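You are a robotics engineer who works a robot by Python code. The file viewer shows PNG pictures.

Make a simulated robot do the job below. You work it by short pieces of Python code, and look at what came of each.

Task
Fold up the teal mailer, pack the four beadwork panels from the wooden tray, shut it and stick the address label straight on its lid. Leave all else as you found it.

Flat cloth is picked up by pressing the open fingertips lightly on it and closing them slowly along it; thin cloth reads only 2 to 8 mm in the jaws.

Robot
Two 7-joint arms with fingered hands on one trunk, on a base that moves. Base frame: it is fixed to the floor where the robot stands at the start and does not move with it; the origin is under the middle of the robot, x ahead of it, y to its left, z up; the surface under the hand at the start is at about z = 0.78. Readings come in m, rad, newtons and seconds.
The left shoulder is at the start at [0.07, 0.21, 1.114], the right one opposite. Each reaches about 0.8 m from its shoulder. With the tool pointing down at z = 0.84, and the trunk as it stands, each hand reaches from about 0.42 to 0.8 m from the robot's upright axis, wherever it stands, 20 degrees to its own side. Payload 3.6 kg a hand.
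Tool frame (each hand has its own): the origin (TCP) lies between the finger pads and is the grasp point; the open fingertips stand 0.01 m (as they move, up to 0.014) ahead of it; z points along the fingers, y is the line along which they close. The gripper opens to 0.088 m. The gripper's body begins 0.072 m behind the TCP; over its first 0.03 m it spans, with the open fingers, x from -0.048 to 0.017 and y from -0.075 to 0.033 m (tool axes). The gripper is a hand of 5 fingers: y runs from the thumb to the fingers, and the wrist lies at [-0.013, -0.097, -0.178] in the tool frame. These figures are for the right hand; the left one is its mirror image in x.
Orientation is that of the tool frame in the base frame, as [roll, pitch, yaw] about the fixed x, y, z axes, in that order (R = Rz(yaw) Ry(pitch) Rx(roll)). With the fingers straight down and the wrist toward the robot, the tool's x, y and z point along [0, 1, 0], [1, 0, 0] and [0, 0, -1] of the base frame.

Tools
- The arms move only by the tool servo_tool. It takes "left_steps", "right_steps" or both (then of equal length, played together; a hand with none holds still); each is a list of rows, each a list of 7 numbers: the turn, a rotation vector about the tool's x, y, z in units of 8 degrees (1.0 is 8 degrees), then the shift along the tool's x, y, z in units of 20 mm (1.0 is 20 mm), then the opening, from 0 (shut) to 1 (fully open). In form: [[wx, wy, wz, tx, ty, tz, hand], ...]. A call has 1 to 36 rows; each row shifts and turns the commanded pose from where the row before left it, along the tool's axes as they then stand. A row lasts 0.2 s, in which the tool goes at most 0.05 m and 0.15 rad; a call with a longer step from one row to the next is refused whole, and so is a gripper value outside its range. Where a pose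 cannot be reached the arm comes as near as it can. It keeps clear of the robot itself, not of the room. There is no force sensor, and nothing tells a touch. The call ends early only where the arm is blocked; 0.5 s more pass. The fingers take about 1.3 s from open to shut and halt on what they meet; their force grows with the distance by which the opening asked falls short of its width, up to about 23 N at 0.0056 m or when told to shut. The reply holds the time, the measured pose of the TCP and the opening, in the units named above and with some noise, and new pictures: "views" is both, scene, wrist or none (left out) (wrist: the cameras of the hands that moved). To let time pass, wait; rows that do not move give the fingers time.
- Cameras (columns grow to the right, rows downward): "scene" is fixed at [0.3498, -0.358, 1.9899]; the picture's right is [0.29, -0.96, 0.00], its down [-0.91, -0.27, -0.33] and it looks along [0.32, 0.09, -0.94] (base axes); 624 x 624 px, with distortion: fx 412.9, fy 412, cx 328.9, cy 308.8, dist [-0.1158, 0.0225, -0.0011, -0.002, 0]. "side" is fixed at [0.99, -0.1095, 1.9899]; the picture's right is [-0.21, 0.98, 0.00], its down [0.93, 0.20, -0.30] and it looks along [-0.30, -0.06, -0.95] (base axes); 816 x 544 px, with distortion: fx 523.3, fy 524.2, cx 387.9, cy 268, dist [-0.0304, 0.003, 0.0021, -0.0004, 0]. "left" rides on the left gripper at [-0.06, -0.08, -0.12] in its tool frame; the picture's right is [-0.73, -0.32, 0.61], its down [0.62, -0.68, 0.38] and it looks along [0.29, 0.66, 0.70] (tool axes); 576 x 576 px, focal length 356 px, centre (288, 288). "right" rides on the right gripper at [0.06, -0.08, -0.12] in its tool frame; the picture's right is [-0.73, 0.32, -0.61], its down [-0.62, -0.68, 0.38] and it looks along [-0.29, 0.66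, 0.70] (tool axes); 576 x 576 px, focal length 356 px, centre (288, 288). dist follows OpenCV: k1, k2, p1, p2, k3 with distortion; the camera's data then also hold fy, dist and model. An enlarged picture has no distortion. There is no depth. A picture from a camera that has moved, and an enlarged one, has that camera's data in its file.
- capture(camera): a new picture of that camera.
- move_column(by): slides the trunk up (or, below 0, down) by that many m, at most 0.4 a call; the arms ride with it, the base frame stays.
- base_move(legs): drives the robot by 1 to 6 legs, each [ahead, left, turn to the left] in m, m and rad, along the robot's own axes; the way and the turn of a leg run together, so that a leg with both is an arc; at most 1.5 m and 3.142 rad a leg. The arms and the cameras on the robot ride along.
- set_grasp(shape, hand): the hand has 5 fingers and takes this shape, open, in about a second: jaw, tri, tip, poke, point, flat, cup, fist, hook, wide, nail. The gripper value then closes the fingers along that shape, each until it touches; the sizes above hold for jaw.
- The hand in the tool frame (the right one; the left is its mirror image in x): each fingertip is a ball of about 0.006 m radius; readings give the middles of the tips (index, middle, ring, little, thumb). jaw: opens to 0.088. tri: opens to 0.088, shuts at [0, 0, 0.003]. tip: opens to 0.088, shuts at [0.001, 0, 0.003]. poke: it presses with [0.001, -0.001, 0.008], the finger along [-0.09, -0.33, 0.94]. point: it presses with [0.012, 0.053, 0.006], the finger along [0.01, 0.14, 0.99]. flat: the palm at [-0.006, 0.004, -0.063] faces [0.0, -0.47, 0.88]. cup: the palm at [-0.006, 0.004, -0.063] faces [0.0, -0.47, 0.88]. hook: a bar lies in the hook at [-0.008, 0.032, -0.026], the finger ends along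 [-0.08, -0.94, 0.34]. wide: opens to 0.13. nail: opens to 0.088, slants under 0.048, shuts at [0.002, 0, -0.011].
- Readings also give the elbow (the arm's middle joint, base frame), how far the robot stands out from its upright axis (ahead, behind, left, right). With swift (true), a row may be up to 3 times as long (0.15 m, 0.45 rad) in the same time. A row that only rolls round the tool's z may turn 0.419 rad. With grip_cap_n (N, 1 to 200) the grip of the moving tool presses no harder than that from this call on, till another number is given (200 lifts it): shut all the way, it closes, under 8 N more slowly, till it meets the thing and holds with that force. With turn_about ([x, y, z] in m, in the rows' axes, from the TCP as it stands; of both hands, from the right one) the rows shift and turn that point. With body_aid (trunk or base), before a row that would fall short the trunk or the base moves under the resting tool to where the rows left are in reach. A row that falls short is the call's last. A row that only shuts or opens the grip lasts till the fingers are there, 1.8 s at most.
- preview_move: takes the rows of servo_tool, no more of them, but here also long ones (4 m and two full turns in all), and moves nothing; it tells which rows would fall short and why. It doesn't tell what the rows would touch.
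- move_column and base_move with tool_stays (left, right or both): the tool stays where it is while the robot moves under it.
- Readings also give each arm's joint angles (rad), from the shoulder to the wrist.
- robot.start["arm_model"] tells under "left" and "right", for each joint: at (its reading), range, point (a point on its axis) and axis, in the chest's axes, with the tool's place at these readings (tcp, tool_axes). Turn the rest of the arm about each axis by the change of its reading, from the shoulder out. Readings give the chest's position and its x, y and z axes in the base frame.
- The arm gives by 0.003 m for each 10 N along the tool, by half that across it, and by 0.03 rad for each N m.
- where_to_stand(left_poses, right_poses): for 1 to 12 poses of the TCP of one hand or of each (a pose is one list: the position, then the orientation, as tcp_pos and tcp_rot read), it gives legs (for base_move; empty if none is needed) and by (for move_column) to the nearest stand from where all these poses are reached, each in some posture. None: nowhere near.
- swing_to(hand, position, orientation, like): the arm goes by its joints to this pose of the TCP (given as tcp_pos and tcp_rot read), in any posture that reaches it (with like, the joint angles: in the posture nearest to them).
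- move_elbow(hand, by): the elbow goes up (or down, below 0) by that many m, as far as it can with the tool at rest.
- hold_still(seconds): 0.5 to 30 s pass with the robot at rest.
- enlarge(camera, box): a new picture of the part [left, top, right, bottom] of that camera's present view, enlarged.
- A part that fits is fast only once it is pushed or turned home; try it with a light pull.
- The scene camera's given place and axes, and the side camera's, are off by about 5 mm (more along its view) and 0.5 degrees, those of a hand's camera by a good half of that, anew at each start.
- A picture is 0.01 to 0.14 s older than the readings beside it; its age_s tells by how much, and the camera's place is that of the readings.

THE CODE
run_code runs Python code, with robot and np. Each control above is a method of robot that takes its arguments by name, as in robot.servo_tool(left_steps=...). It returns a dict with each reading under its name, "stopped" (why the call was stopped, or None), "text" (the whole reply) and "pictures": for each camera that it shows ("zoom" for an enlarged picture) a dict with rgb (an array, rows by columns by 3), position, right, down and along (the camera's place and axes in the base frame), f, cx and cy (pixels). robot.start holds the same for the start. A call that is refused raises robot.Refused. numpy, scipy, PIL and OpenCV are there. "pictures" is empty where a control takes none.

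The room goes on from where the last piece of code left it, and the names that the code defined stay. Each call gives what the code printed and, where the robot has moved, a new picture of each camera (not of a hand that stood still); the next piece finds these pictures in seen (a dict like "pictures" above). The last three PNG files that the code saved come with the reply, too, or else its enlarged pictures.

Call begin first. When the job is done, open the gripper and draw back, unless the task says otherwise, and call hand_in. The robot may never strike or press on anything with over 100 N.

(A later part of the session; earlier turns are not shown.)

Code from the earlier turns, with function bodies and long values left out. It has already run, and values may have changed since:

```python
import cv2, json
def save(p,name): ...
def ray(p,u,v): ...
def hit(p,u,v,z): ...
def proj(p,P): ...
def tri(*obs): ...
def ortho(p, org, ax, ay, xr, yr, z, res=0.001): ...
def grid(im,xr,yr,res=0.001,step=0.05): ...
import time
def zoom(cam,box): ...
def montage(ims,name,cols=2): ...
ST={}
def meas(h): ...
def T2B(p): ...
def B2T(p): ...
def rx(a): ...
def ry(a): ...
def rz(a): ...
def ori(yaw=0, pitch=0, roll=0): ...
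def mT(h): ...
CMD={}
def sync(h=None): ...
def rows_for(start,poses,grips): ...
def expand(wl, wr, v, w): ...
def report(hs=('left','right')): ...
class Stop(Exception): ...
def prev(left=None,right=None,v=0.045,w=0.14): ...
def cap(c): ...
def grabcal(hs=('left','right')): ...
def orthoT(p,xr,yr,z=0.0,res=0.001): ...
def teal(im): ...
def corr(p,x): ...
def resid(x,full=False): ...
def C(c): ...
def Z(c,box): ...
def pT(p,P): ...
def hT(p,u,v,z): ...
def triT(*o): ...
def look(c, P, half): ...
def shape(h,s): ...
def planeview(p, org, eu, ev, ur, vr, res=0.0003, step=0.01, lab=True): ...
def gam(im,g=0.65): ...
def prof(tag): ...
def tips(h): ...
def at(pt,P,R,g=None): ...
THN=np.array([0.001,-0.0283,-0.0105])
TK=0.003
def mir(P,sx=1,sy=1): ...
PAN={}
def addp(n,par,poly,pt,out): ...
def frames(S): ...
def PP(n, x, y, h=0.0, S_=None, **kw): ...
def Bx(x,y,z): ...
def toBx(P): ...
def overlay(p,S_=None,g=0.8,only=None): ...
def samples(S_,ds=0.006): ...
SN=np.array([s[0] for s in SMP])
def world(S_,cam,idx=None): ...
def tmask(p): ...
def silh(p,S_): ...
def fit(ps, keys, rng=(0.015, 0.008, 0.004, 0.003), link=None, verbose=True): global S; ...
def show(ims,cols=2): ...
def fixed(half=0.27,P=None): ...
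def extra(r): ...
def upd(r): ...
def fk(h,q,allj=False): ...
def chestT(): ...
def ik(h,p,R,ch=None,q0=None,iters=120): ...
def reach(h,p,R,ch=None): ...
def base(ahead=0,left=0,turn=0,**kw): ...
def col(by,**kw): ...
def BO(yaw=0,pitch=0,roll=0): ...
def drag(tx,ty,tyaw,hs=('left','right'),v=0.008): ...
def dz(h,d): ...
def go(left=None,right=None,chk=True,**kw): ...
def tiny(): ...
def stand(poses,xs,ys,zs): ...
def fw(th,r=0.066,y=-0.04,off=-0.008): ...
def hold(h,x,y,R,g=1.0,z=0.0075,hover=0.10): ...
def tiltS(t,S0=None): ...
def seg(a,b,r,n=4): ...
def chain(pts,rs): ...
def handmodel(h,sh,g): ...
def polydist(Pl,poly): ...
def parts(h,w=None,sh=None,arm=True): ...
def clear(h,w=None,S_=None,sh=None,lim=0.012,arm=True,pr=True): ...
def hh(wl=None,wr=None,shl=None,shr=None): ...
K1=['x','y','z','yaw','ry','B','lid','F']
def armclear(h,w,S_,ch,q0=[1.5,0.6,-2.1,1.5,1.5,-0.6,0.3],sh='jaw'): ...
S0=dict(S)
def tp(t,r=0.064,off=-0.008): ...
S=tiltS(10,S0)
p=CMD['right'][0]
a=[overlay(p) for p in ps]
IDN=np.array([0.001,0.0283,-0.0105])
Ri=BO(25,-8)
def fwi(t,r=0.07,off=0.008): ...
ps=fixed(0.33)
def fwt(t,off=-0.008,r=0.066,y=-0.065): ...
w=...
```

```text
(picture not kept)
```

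```python
def fwt(t,off=-0.008,y=-0.052): return at(THN,fw(t,np.interp(t,[15,60],[0.076,0.067]),y,off),BO(10,np.interp(t,[100,150],[12,5])),0.5)
w=fwt(14)
go(right=[(w[0]+[-0.028,0,0.07],w[1]),(w[0]+[-0.028,0,0.0],w[1])]); sync('right')
go(right=[w]+[fwt(t) for t in range(20,101,10)],v=0.008)
def meas_(keys,half=0.27,P=None,cams=(),rng=(0.012,0.008,0.005,0.003),**guess):
    S.update(guess); ps=fixed(half,Bx(0.0,0,0.04) if P is None else P)+[C(c) for c in cams]; fit(ps,keys,rng=rng); return ps
ps=meas_(['x','y','yaw','F','B'],cams=['left'],F=96)
go(right=[fwt(t) for t in (110,120,130)],v=0.008)
ps=meas_(['x','y','yaw','F','B'],cams=['right'],F=127); show([overlay(p) for p in ps])
```

```text
right p [-0.2018 -0.0568  0.0064] err mm [-1.4  3.4 -1.3] deg [ 0.2 -0.1 -0.1] w 0.0437 q [ 0.97  0.83 -2.09  2.22 -0.34 -1.23  1.81]
right p [-0.0925 -0.0541  0.0647] err mm [ 0.8 -1.1  0.2] deg [ 0.1 -0.1 -0.1] w 0.0444 q [ 1.23  0.82 -1.98  2.12  0.03 -1.04  1.67]
{'x': -0.0476, 'y': -0.0021, 'yaw': 5.9, 'F': 96.2, 'B': 9.6} n 438 med mm 0.62
right p [-0.0588 -0.0527  0.0512] err mm [-0.9 -1.4 -0.2] deg [-0.1  0.1  0.2] w 0.0443 q [ 1.29  0.74 -1.99  1.95  0.2  -0.92  1.6 ]
{'x': -0.0454, 'y': -0.0031, 'yaw': 6.7, 'F': 177.3, 'B': 10.7} n 482 med mm 0.43
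at 300 s; pictures: scene, right, side, v023.png
```

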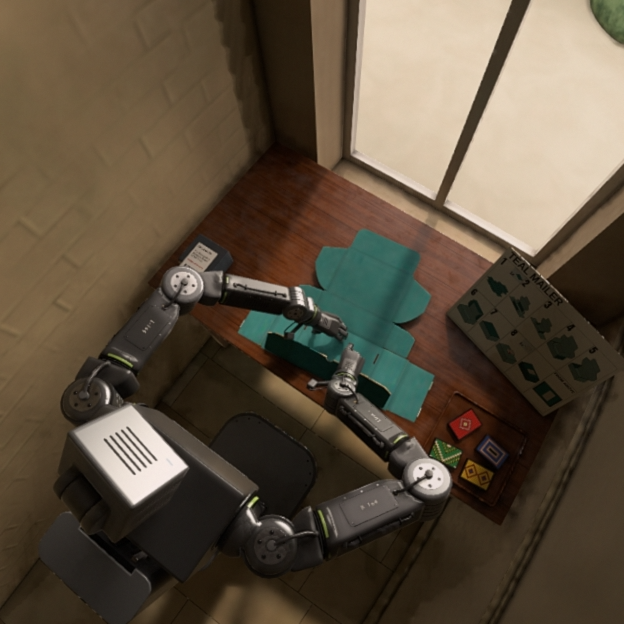

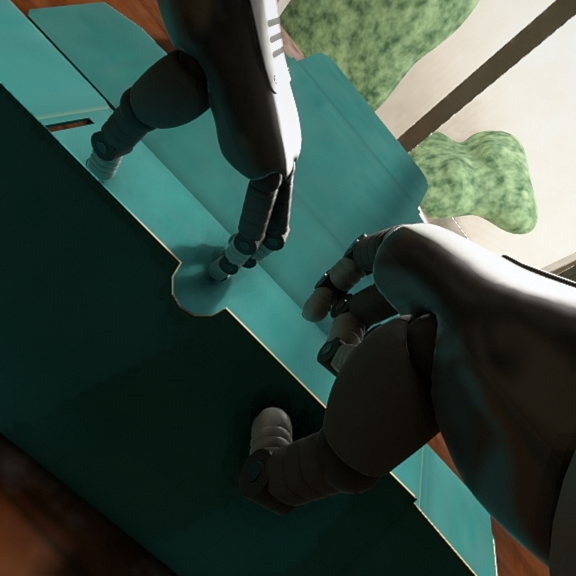

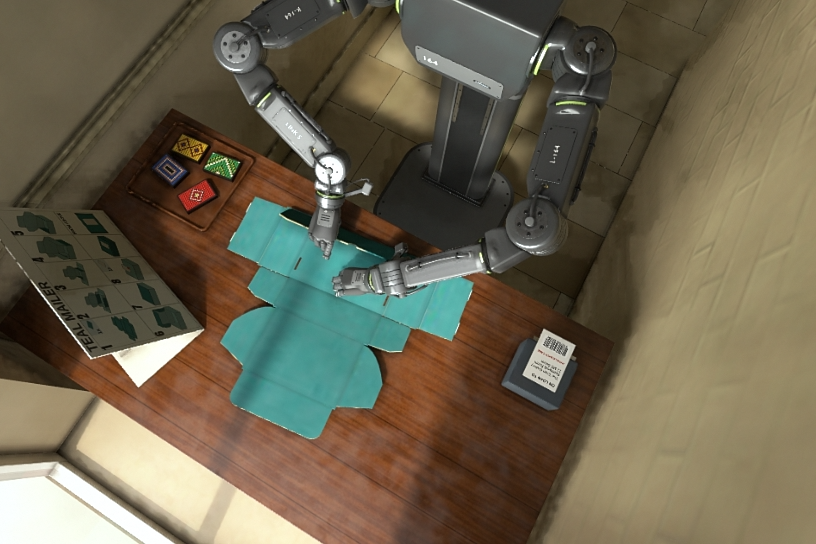

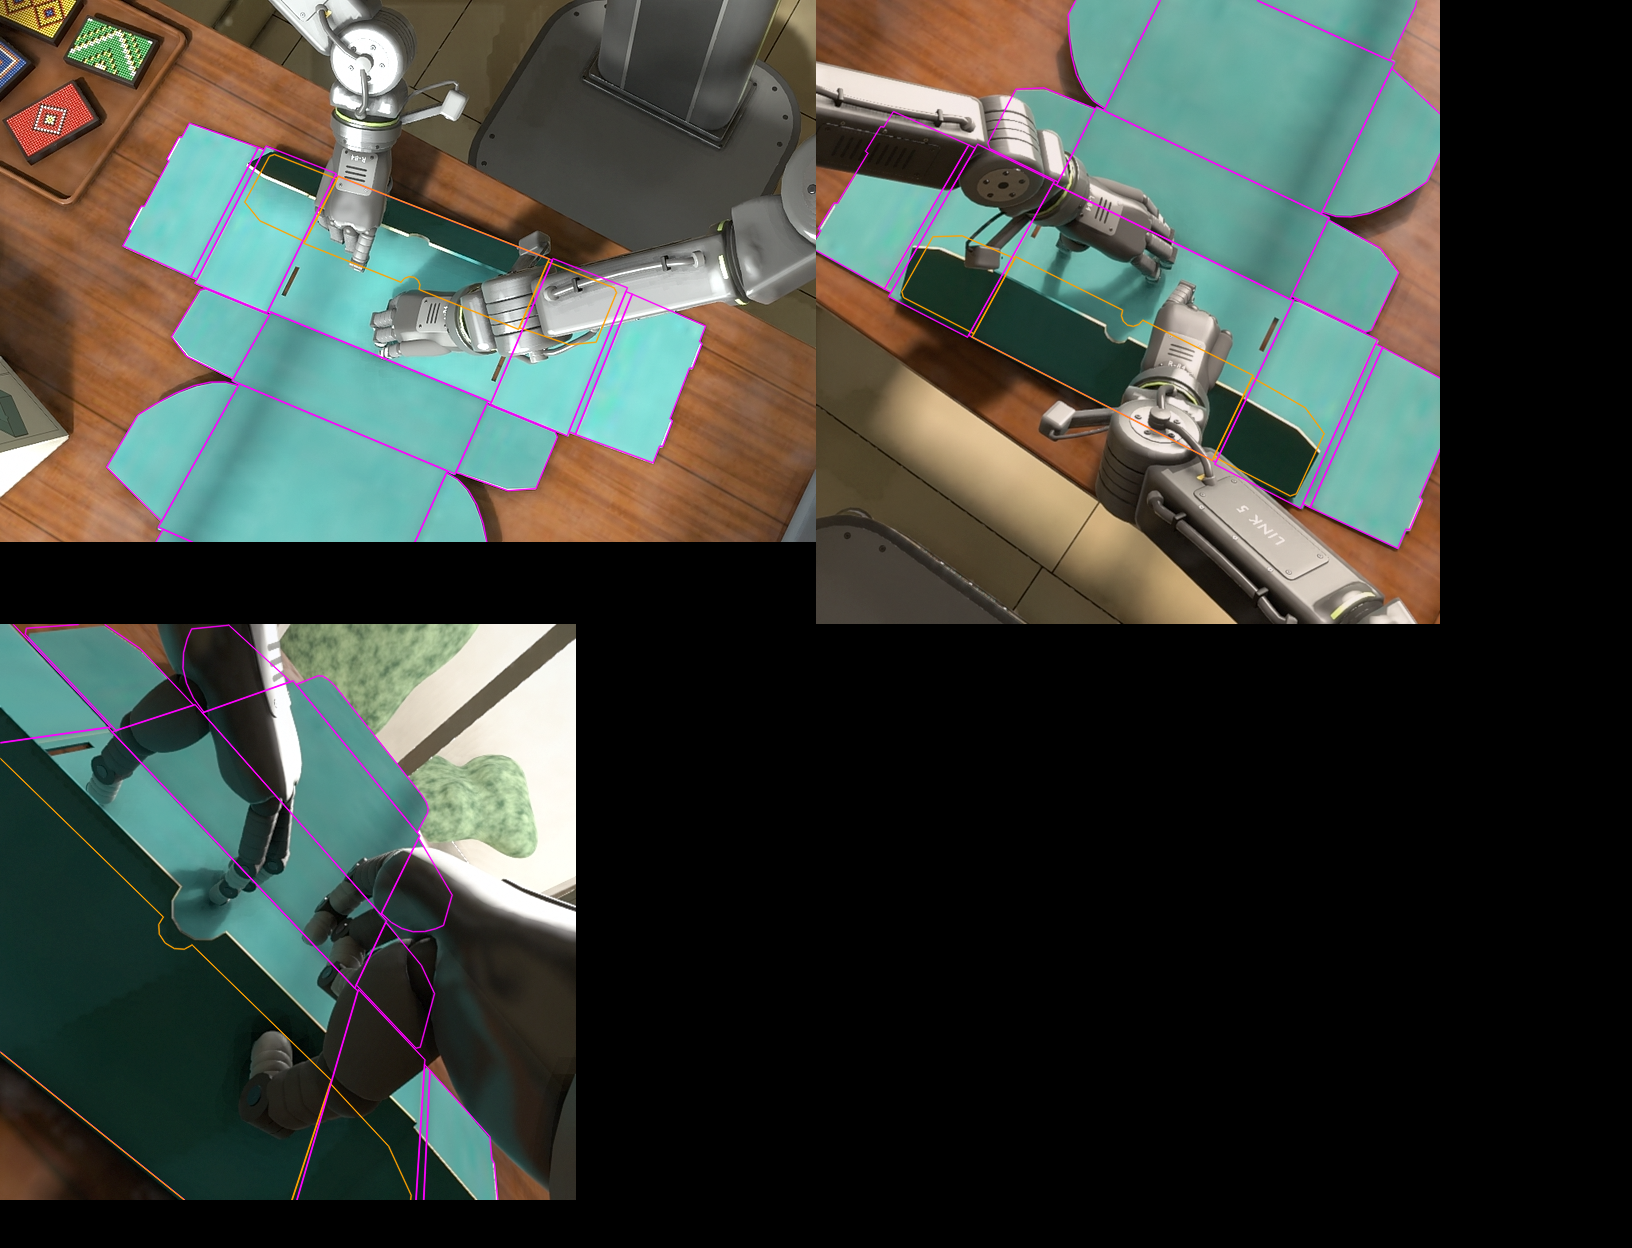

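```python
def subtree(k):
    o={k}
    for n,P in PAN.items():
        if P['par'] in o: o.add(n)
    return o
def visible(W,names_,cam,F,sph=None):
    vis=np.ones(len(W),bool); d=W-cam
    for n,P in PAN.items():
        R,t=F[n]; nn=R[:,2]; den=d@nn; s=((t-cam)@nn)/np.where(np.abs(den)<1e-9,1e-9,den); L=np.linalg.norm(d,axis=1)
        m=(s>0)&((1-s)*L>0.008)&(names_!=n)&vis
        if m.any():
            X=(cam+d[m]*s[m,None]-t)@R; X[:,2]=0; idx=np.nonzero(m)[0]; vis[idx[polydist(X,P['poly'])<=-TK/2+1e-9]]=False
    if sph is not None and len(sph):
        L=np.linalg.norm(d,axis=1); u=d/L[:,None]; c=sph[:,:3]-cam; al=u@c.T; d2=(c*c).sum(1)[None]-al**2
        vis&=~((d2<(sph[:,3]*1.1)[None]**2)&(al>0.03)&(al<L[:,None])).any(1)
    return vis
def edgemap(p):
    if '_g' not in p:
        im=np.log(cv2.GaussianBlur(np.asarray(p['rgb']).astype(np.float32),(0,0),1.3)+12)
        p['_g']=(cv2.Sobel(im,cv2.CV_32F,1,0,ksize=3)/8,cv2.Sobel(im,cv2.CV_32F,0,1,ksize=3)/8)
    return p['_g']
def escore(ps,S_,sub,sph):
    F=frames(S_); m=np.isin(SN,list(sub)); tot=0;cnt=0
    for p in ps:
        cam=B2T(p['position']); W,D=world(S_,cam); W=W[m];D=D[m]; ok=((T2B(W)-p['position'])@p['along'])>0.03
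        uv=pT(p,W); H_,W_=p['rgb'].shape[:2]; ok&=(uv[:,0]>3)&(uv[:,0]<W_-3)&(uv[:,1]>3)&(uv[:,1]<H_-3)
        if not ok.any(): continue
        ok[ok]=visible(W[ok],SN[m][ok],cam,F,sph)
        if not ok.any(): continue
        tg=pT(p,W[ok]+D[ok]*0.001)-uv[ok]; tg/=np.linalg.norm(tg,axis=1,keepdims=True)+1e-9; u=uv[ok].astype(np.float32); gx,gy=edgemap(p)
        a=cv2.remap(gx,u[:,0:1],u[:,1:2],cv2.INTER_LINEAR)[:,0]; b=cv2.remap(gy,u[:,0:1],u[:,1:2],cv2.INTER_LINEAR)[:,0]
        g=np.linalg.norm(-tg[:,1:2]*a+tg[:,0:1]*b,axis=1)-np.linalg.norm(tg[:,0:1]*a+tg[:,1:2]*b,axis=1)
        tot+=np.sqrt(np.clip(g,0,0.2)).sum(); cnt+=ok.sum()
    return tot/(cnt+15)
def scan(ps,k,lo,hi,st=1.0,only=False):
    sph=np.concatenate([v for h in('left','right') for kk,v in parts(h).items() if kk!='cam' or True])
    sub={k} if only else subtree(k); A=np.arange(lo,hi+1e-6,st); sc=np.array([escore(ps,{**S,k:a},sub,sph) for a in A]); i=sc.argmax(); S[k]=float(A[i])
    print('%s=%.1f(%.2f/%.2f)'%(k,A[i],sc[i],np.median(sc)),end=' '); return A,sc
S['F']=125; fit(ps,['x','y','yaw','B']); t0=time.time(); scan(ps,'F',105,150); print(time.time()-t0)
go(right=[fwt(t) for t in (135,142,149)],v=0.006)
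ps=meas_(['x','y','yaw','B'],cams=['right'],F=145); scan(ps,'F',120,165); show([overlay(p) for p in ps]); print(ST['right_fingertips'][4])
```

```text
{'x': -0.0452, 'y': -0.003, 'yaw': 6.7, 'B': 10.7} n 497 med mm 0.56
F=128.0(0.30/0.18) 0.8976702690124512
right p [-0.0413 -0.051   0.0423] err mm [-2.3 -0.5  7.4] deg [-0.2  0.8  0.1] w 0.0447 q [ 1.32  0.68 -2.    1.84  0.33 -0.84  1.52]
{'x': -0.042, 'y': -0.0026, 'yaw': 7.7, 'B': 10.8} n 441 med mm 0.52
F=138.0(0.20/0.16) [0.0003, -0.0285, -0.0124]
at 302 s; pictures: scene, right, side, v024.png
```

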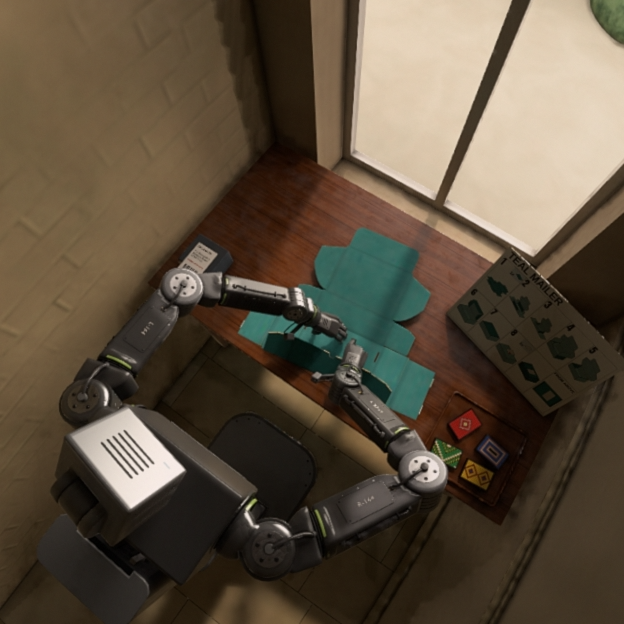

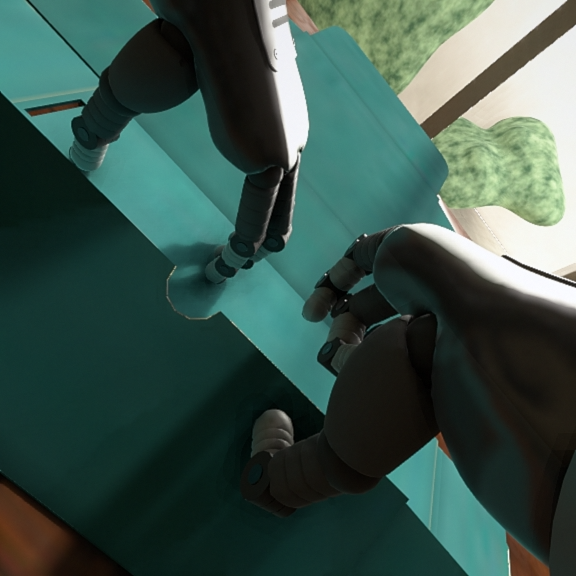

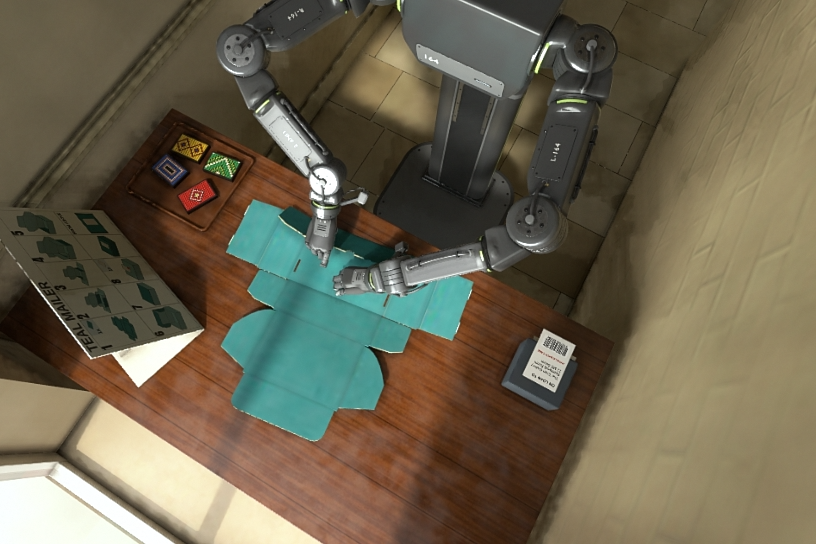

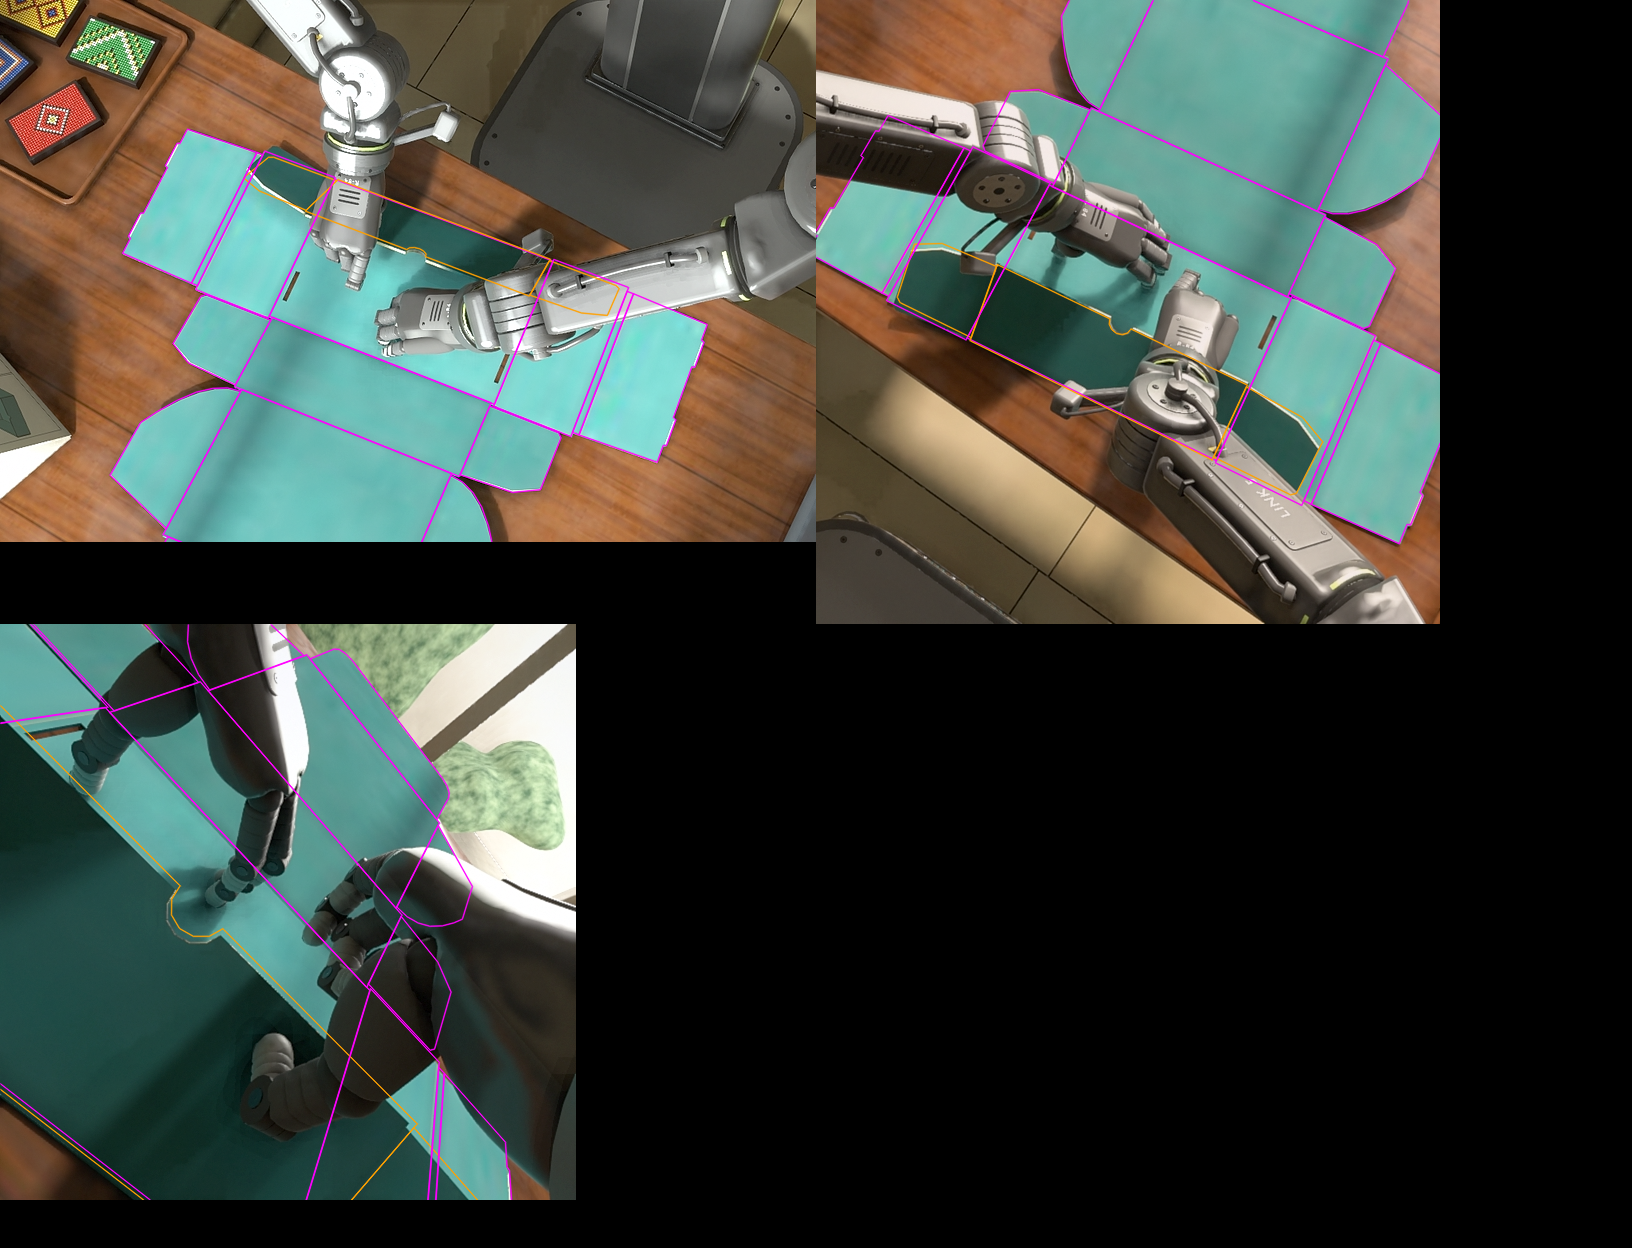

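```python
go(right=[fwt(t) for t in (135,120,105,90,75,66)],v=0.008)
ps=meas_(['x','y','yaw','B'],cams=['right'],F=82); scan(ps,'F',65,105); show([overlay(p) for p in ps])
```

```text
right p [-0.1206 -0.0624  0.0545] err mm [ 0.7 -0.9 -0.6] deg [-0.2  0.5  0.1] w 0.0451 q [ 1.2   0.87 -2.01  2.18 -0.04 -1.02  1.66]
{'x': -0.0422, 'y': -0.003, 'yaw': 7.8, 'B': 11.0} n 484 med mm 0.62
F=81.0(0.30/0.16)
at 307 s; pictures: scene, right, side, v025.png
```

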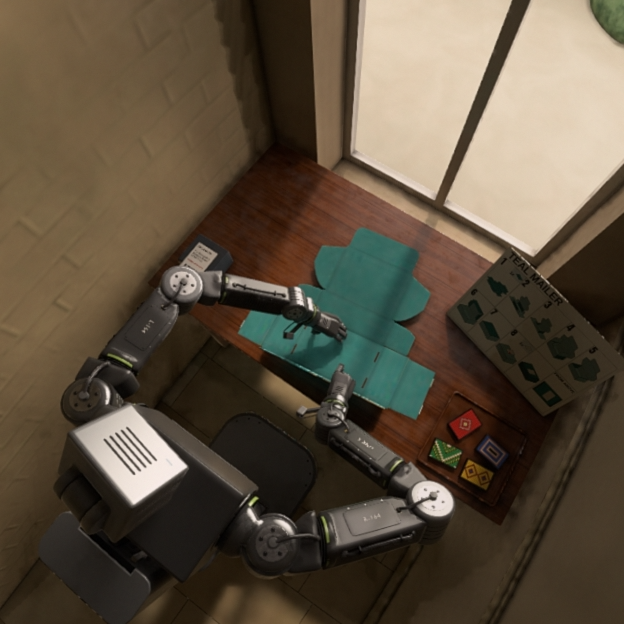

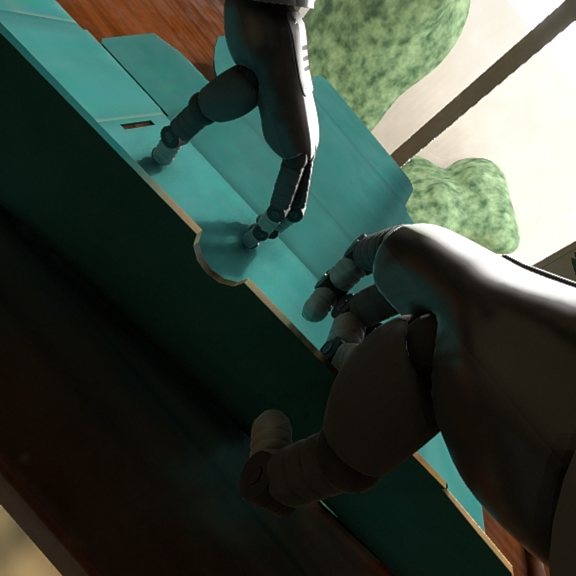

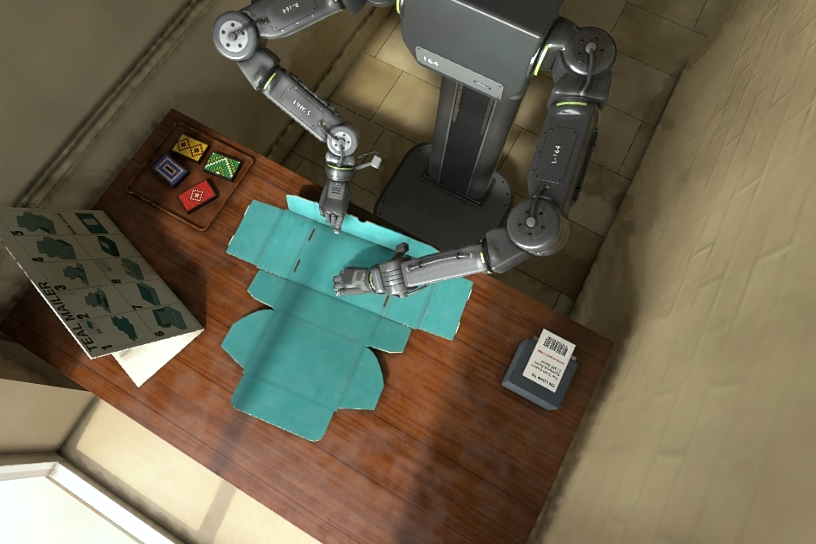

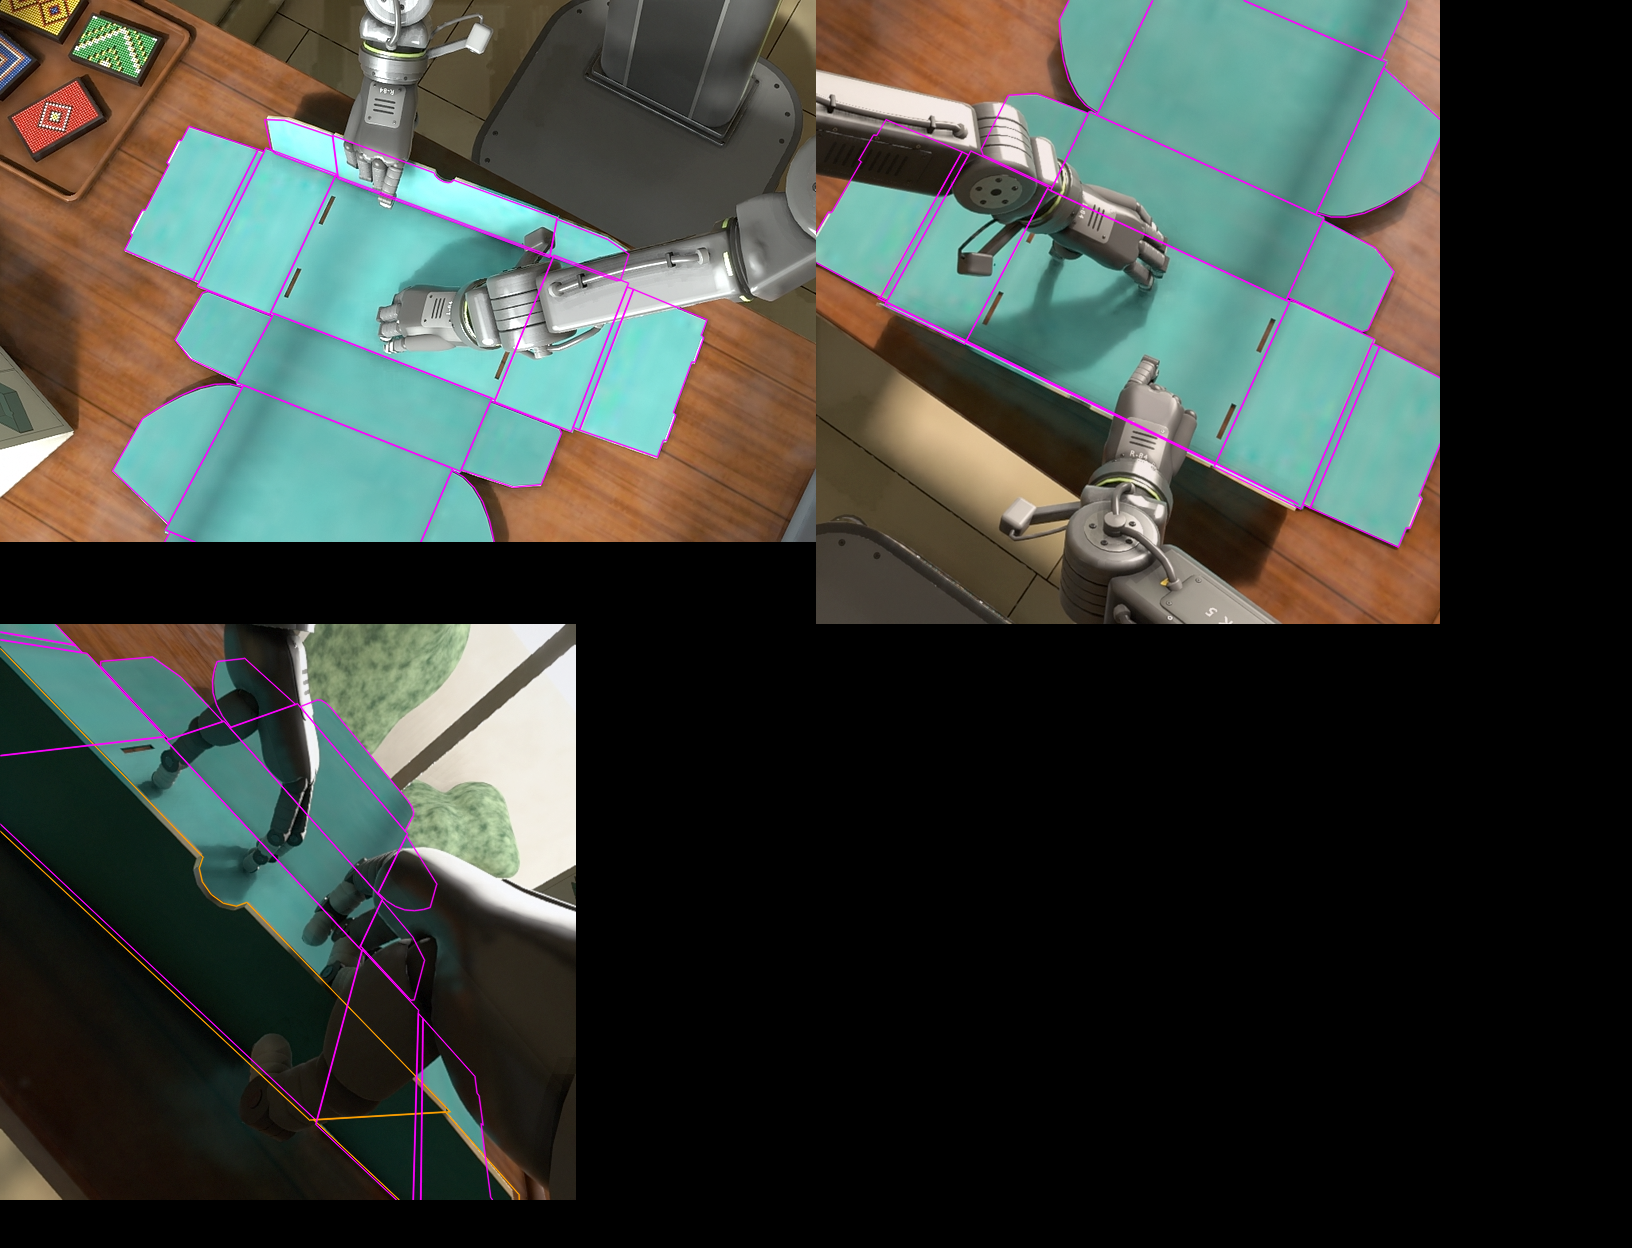

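```python
p=CMD['right'][0]
go(right=[(p+[0.004,0,0.02],),(p+[0.0,0,0.09],)],v=0.01,quiet=True)
ps=meas_(['x','y','yaw','B'],cams=['right']); scan(ps,'F',70,95)
go(left=[dz('left',0.015),dz('left',0.13)],quiet=True)
shape('left','poke'); shape('right','poke'); upd(robot.hold_still(seconds=1)); print(ST['left_fingertips'],ST['right_fingertips'])
PK={h:np.array(ST[h+'_fingertips'][0]) for h in('left','right')}
_hm=handmodel
def handmodel(h,sh,g):
    if sh!='poke': return _hm(h,sh,g)
    M=_hm('right','point',g); M['f0']=np.array(chain([(0.005,0.025,-0.068),(0.003,0.016,-0.03),(0.001,0.007,-0.01),tuple(PK['right'])],(0.0075,0.007,0.0062)))
    M['th']=np.array(chain([(0.008,-0.022,-0.08),(0.018,0.005,-0.06),(0.025,0.024,-0.04),(0.03,0.036,-0.027)],(0.012,0.008,0.0065)))
    if h=='left':
        for v in M.values(): v[:,0]*=-1
    return M
def rotS(S0,P,d):
    c=P[:2]+rz(d)[:2,:2]@(np.array([S0['x'],S0['y']])-P[:2]); return {**S0,'x':c[0],'y':c[1],'yaw':S0['yaw']+d}
S0=dict(S); PV=Bx(-0.025,-0.031,0.009); DA=90-S['yaw']; print(rotS(S0,PV,DA))
wr=at(PK['right'],PV,ori(35,0))
def wl(d,gap=0.0,z=0.0065): 
    Sx=rotS(S0,PV,d); P=PP('iL',0.0783+0.0055+gap,0.24,S_=Sx); P[2]=z; return at(PK['left'],P,ori(np.interp(d,[0,82],[-15,-50]),0))
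for d in (0,30,60,DA):
    Sx=rotS(S0,PV,d); clear('right',wr,Sx,arm=False); clear('left',wl(d),Sx,arm=False); hh(wl(d),wr)
stand([('right',wr)]+[('left',wl(d)) for d in (0,40,DA)],(-0.62,-0.66,-0.70),(0.0,0.05),(0.38,0.44)); tiny()
```

```text
{'x': -0.0416, 'y': -0.0027, 'yaw': 7.7, 'B': 10.9} n 410 med mm 0.50
F=85.0(0.25/0.17) left poke 0.0 [[-0.0008, 0.0027, 0.003], [0.0082, -0.0037, -0.0349], [0.0213, -0.0051, -0.0437], [0.0323, -0.0064, -0.0469], [-0.0115, 0.0002, -0.0303]]
right poke 0.0 [[0.0008, 0.0041, 0.0042], [-0.0071, -0.0025, -0.0349], [-0.0206, -0.0065, -0.0407], [-0.0323, -0.007, -0.0457], [0.0104, 0.0012, -0.033]]
[[-0.0024, 0.0001, 0.0036], [0.0076, -0.0033, -0.04], [0.0202, -0.0063, -0.0457], [0.0314, -0.0074, -0.0505], [-0.006, -0.0034, -0.0346]] [[0.003, -0.0001, 0.0035], [-0.0077, -0.003, -0.0407], [-0.0209, -0.0064, -0.0473], [-0.0309, -0.0072, -0.0515], [0.0044, -0.0029, -0.0352]]
{'x': np.float64(-0.09323141329059009), 'y': np.float64(-0.011816896592953995), 'yaw': 90.0, 'z': 0, 'rx': 0.0, 'ry': 0, 'F': 85.0, 'B': 10.864646087953181, 'lid': -0.2806806329820398, 'tuck': 1.0273830385455034, 'eFL': -0.08102752337540517, 'eBL': 0.0, 'oL': 0.0, 'bL': 0.0, 'iL': 0.0, 'dL': 0.0, 'eFR': 0.03342044641218054, 'eBR': 0.0, 'oR': 0.0, 'bR': 0.0, 'iR': 0.0, 'dR': 0.0}
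right f0/base:0 f0/table:3
left f0/iL:0 f0/table:0
hands [(203, 'cam', 'th'), (208, 'th', 'th'), (212, 'cam', 'palm')]
right f0/base:0 f0/table:3 palm/F:10
left f0/iL:0 f0/table:0
hands [(198, 'th', 'th'), (225, 'th', 'palm'), (226, 'f0', 'th')]
right f0/base:0 f0/table:3 palm/F:4
left f0/iL:0
hands [(185, 'th', 'cam'), (187, 'palm', 'cam'), (191, 'f0', 'cam')]
right f0/base:0 f0/table:3 palm/F:5
left f0/iL:0
hands [(150, 'palm', 'cam'), (156, 'f2', 'cam'), (157, 'f1', 'cam')]
[ 0.39 -0.66  0.05  0.44] [0.87 0.79 0.7  0.39]
[ 0.35 -0.66  0.    0.44] [0.76 0.74 0.74 0.35]
[ 0.34 -0.7   0.05  0.38] [0.78 0.62 0.71 0.34]
[ 0.3  -0.62  0.05  0.44] [0.83 0.87 0.57 0.3 ]
[ 0.3  -0.7   0.    0.38] [0.72 0.55 0.74 0.3 ]
[ 0.25 -0.62  0.    0.44] [0.77 0.93 0.6  0.25]
at 315 s; pictures: scene, right, left, side, t026.png
```

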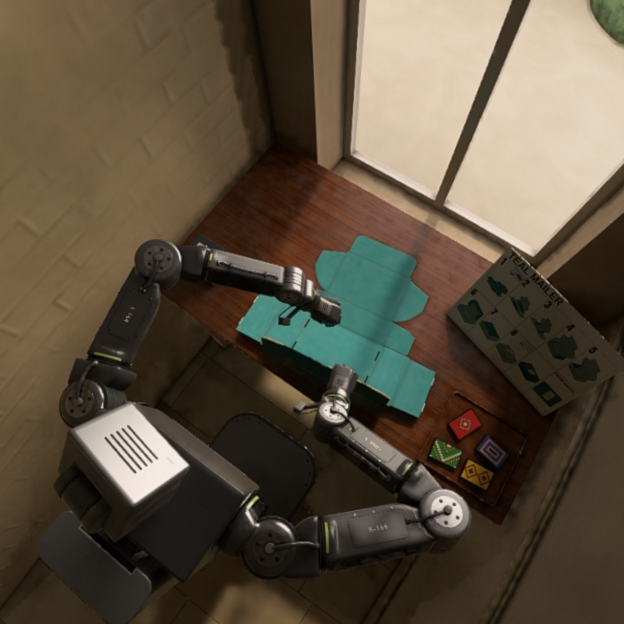

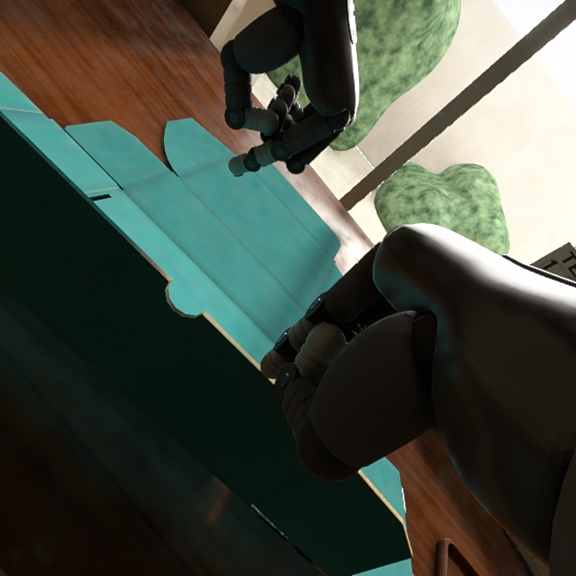

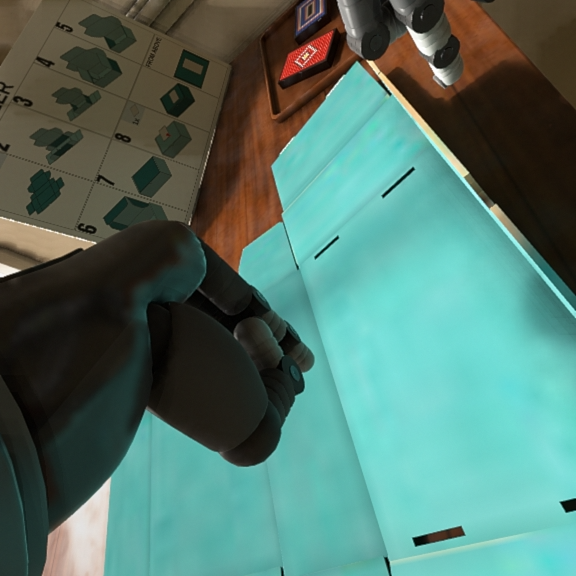

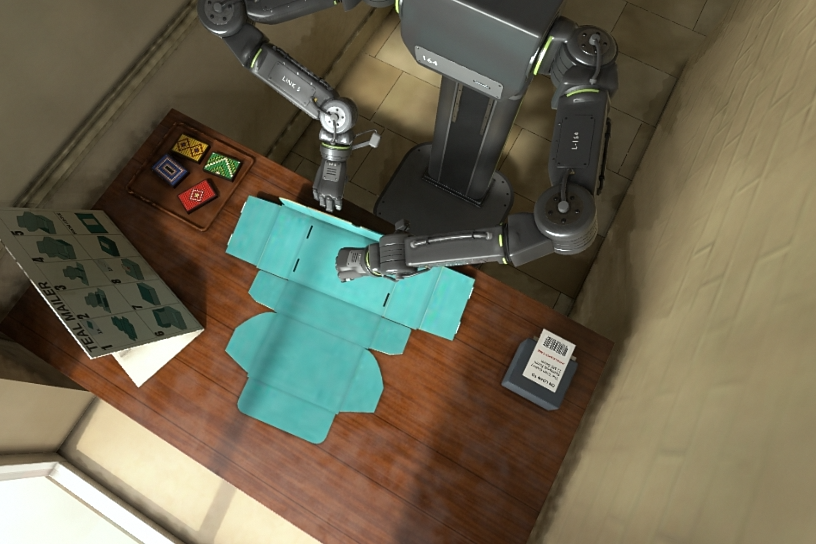

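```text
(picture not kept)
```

```python
_hm2=handmodel
def handmodel(h,sh,g):
    if sh!='poke': return _hm(h,sh,g)
    M=_hm('right','point',g); M['f0']=np.array(chain([(0.005,0.025,-0.068),(0.004,0.016,-0.03),(0.003,0.007,-0.01),(0.002,0,0.0035)],(0.0075,0.007,0.0062)))
    M['th']=np.array(chain([(0.008,-0.022,-0.08),(0.012,-0.03,-0.045),(0.01,-0.02,-0.024),(0.005,-0.003,-0.035)],(0.012,0.008,0.0065)))
    if h=='left':
        for v in M.values(): v[:,0]*=-1
    return M
go(right=[dz('right',0.03)],quiet=True)
cp=chestT()[0]; base(-0.665-cp[0],0.04-cp[1])
Rl=BO(-45,0)
go(left=[at(PK['left'],Bx(0.025,0.085,0.14),Rl),at(PK['left'],Bx(0.025,0.085,0.035),Rl)],quiet=True); sync('left')
go(left=[at(PK['left'],Bx(0.022,0.085,0.0065),Rl)],v=0.006)
ps=meas_(['x','y','yaw','B']); S0=dict(S); PV=Bx(-0.025,-0.031,0.009); DA=90-S['yaw']
Rr=ori(30,-12)
for d in (0,40,DA): clear('right',at(PK['right'],PV,Rr),rotS(S0,PV,d),arm=False,lim=0.02)
hh(None,at(PK['right'],PV,Rr))
go(right=[at(PK['right'],PV+[0,0,0.12],Rr),at(PK['right'],PV+[0,0,0.02],Rr)],quiet=True); sync('right')
go(right=[at(PK['right'],PV+[0,0,-0.0025],Rr)],v=0.005)
w=wl(0,0.008)
go(left=[dz('left',0.12),(w[0]+[0,0,0.10],w[1]),(w[0]+[0,0,0.02],w[1])],quiet=True); sync('left')
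go(left=[(w[0]+[0,0,-0.001],w[1])],v=0.005); print(toBx(tips('left')[0])); tiny()
```

```text
[] None chest [-0.6668  0.0408  0.4372]
left p [-0.0284  0.0869  0.0119] err mm [1.5 0.5 1.8] deg [-0.1  0.   0. ] w 0.0 q [ 1.32  0.22 -2.06  0.91  1.61 -0.35  0.14]
{'x': -0.0417, 'y': -0.0028, 'yaw': 7.7, 'B': 11.2} n 417 med mm 0.56
right f0/base:0 f0/table:3
right f0/base:0 f0/table:3
right f0/base:0 f0/table:3 palm/F:17
hands [(63, 'cam', 'cam'), (69, 'palm', 'palm'), (71, 'f0', 'palm')]
right p [-0.0571 -0.0393  0.0127] err mm [ 3.  -0.3  2.8] deg [-0.1  0.  -0.2] w 0.0 q [ 1.3   0.3  -1.92  1.01  1.4  -0.65  0.35]
left p [0.0159 0.2481 0.0097] err mm [-1.6 -1.6  0.6] deg [ 0.1  0.1 -0.2] w 0.0 q [ 1.28  0.39 -2.    0.74  1.66 -0.37  0.2 ]
[0.0896 0.2395 0.0073]
at 334 s; pictures: scene, right, left, side, t027.png
```

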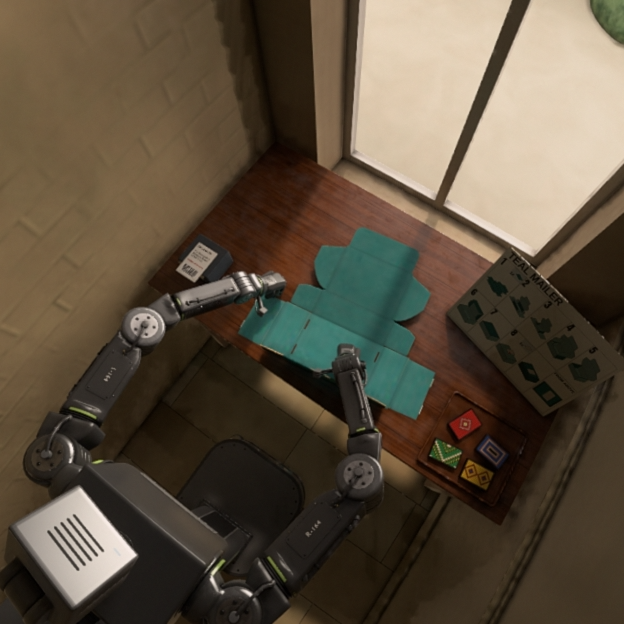

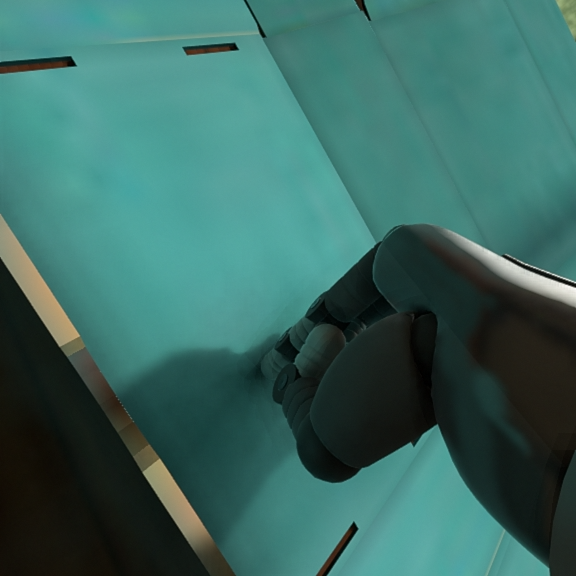

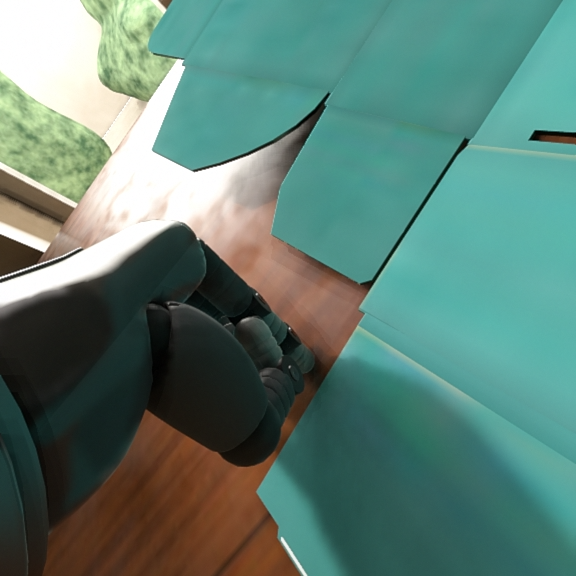

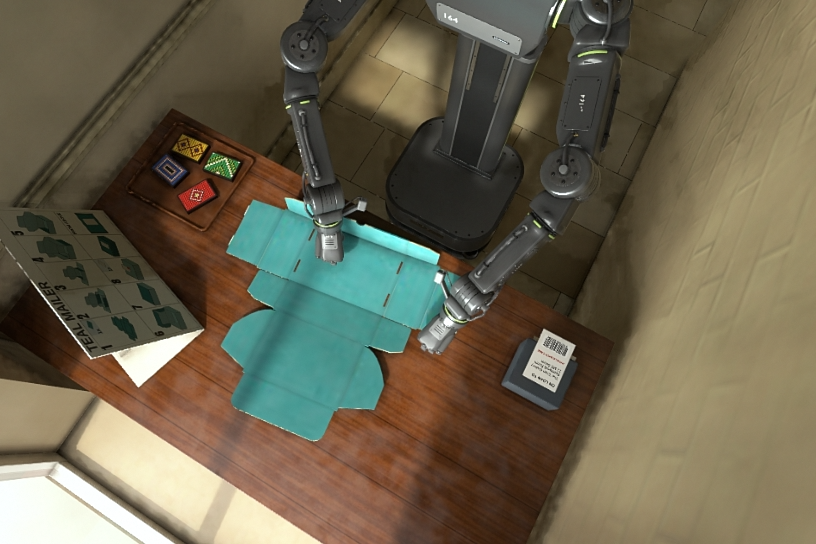

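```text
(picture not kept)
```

```python
PV=tips('right')[0].copy(); PV[2]=0.009
go(left=[wl(0,0.006,0.0045)]+[wl(d,0,0.0045) for d in np.arange(0,41,5)],v=0.008,w=0.05)
S=rotS(S0,PV,40); ps=meas_(['x','y','yaw','B'],half=0.36,P=Bx(0.05,0,0.02),rng=(0.02,0.012,0.006,0.003)); print(rotS(S0,PV,40)['x'],rotS(S0,PV,40)['y']); show([overlay(p) for p in ps])
```

```text
left p [-0.1896  0.2239  0.0087] err mm [-1.  -2.5  0.6] deg [ 0.2 -0.4  0.1] w 0.0 q [ 1.19  0.93 -1.93  1.81  0.49 -0.51  0.98]
{'x': -0.0838, 'y': -0.0148, 'yaw': 41.7, 'B': 10.4} n 570 med mm 0.49
-0.06850483121361896 0.0008719983378543475
at 341 s; pictures: scene, left, side, v028.png
```

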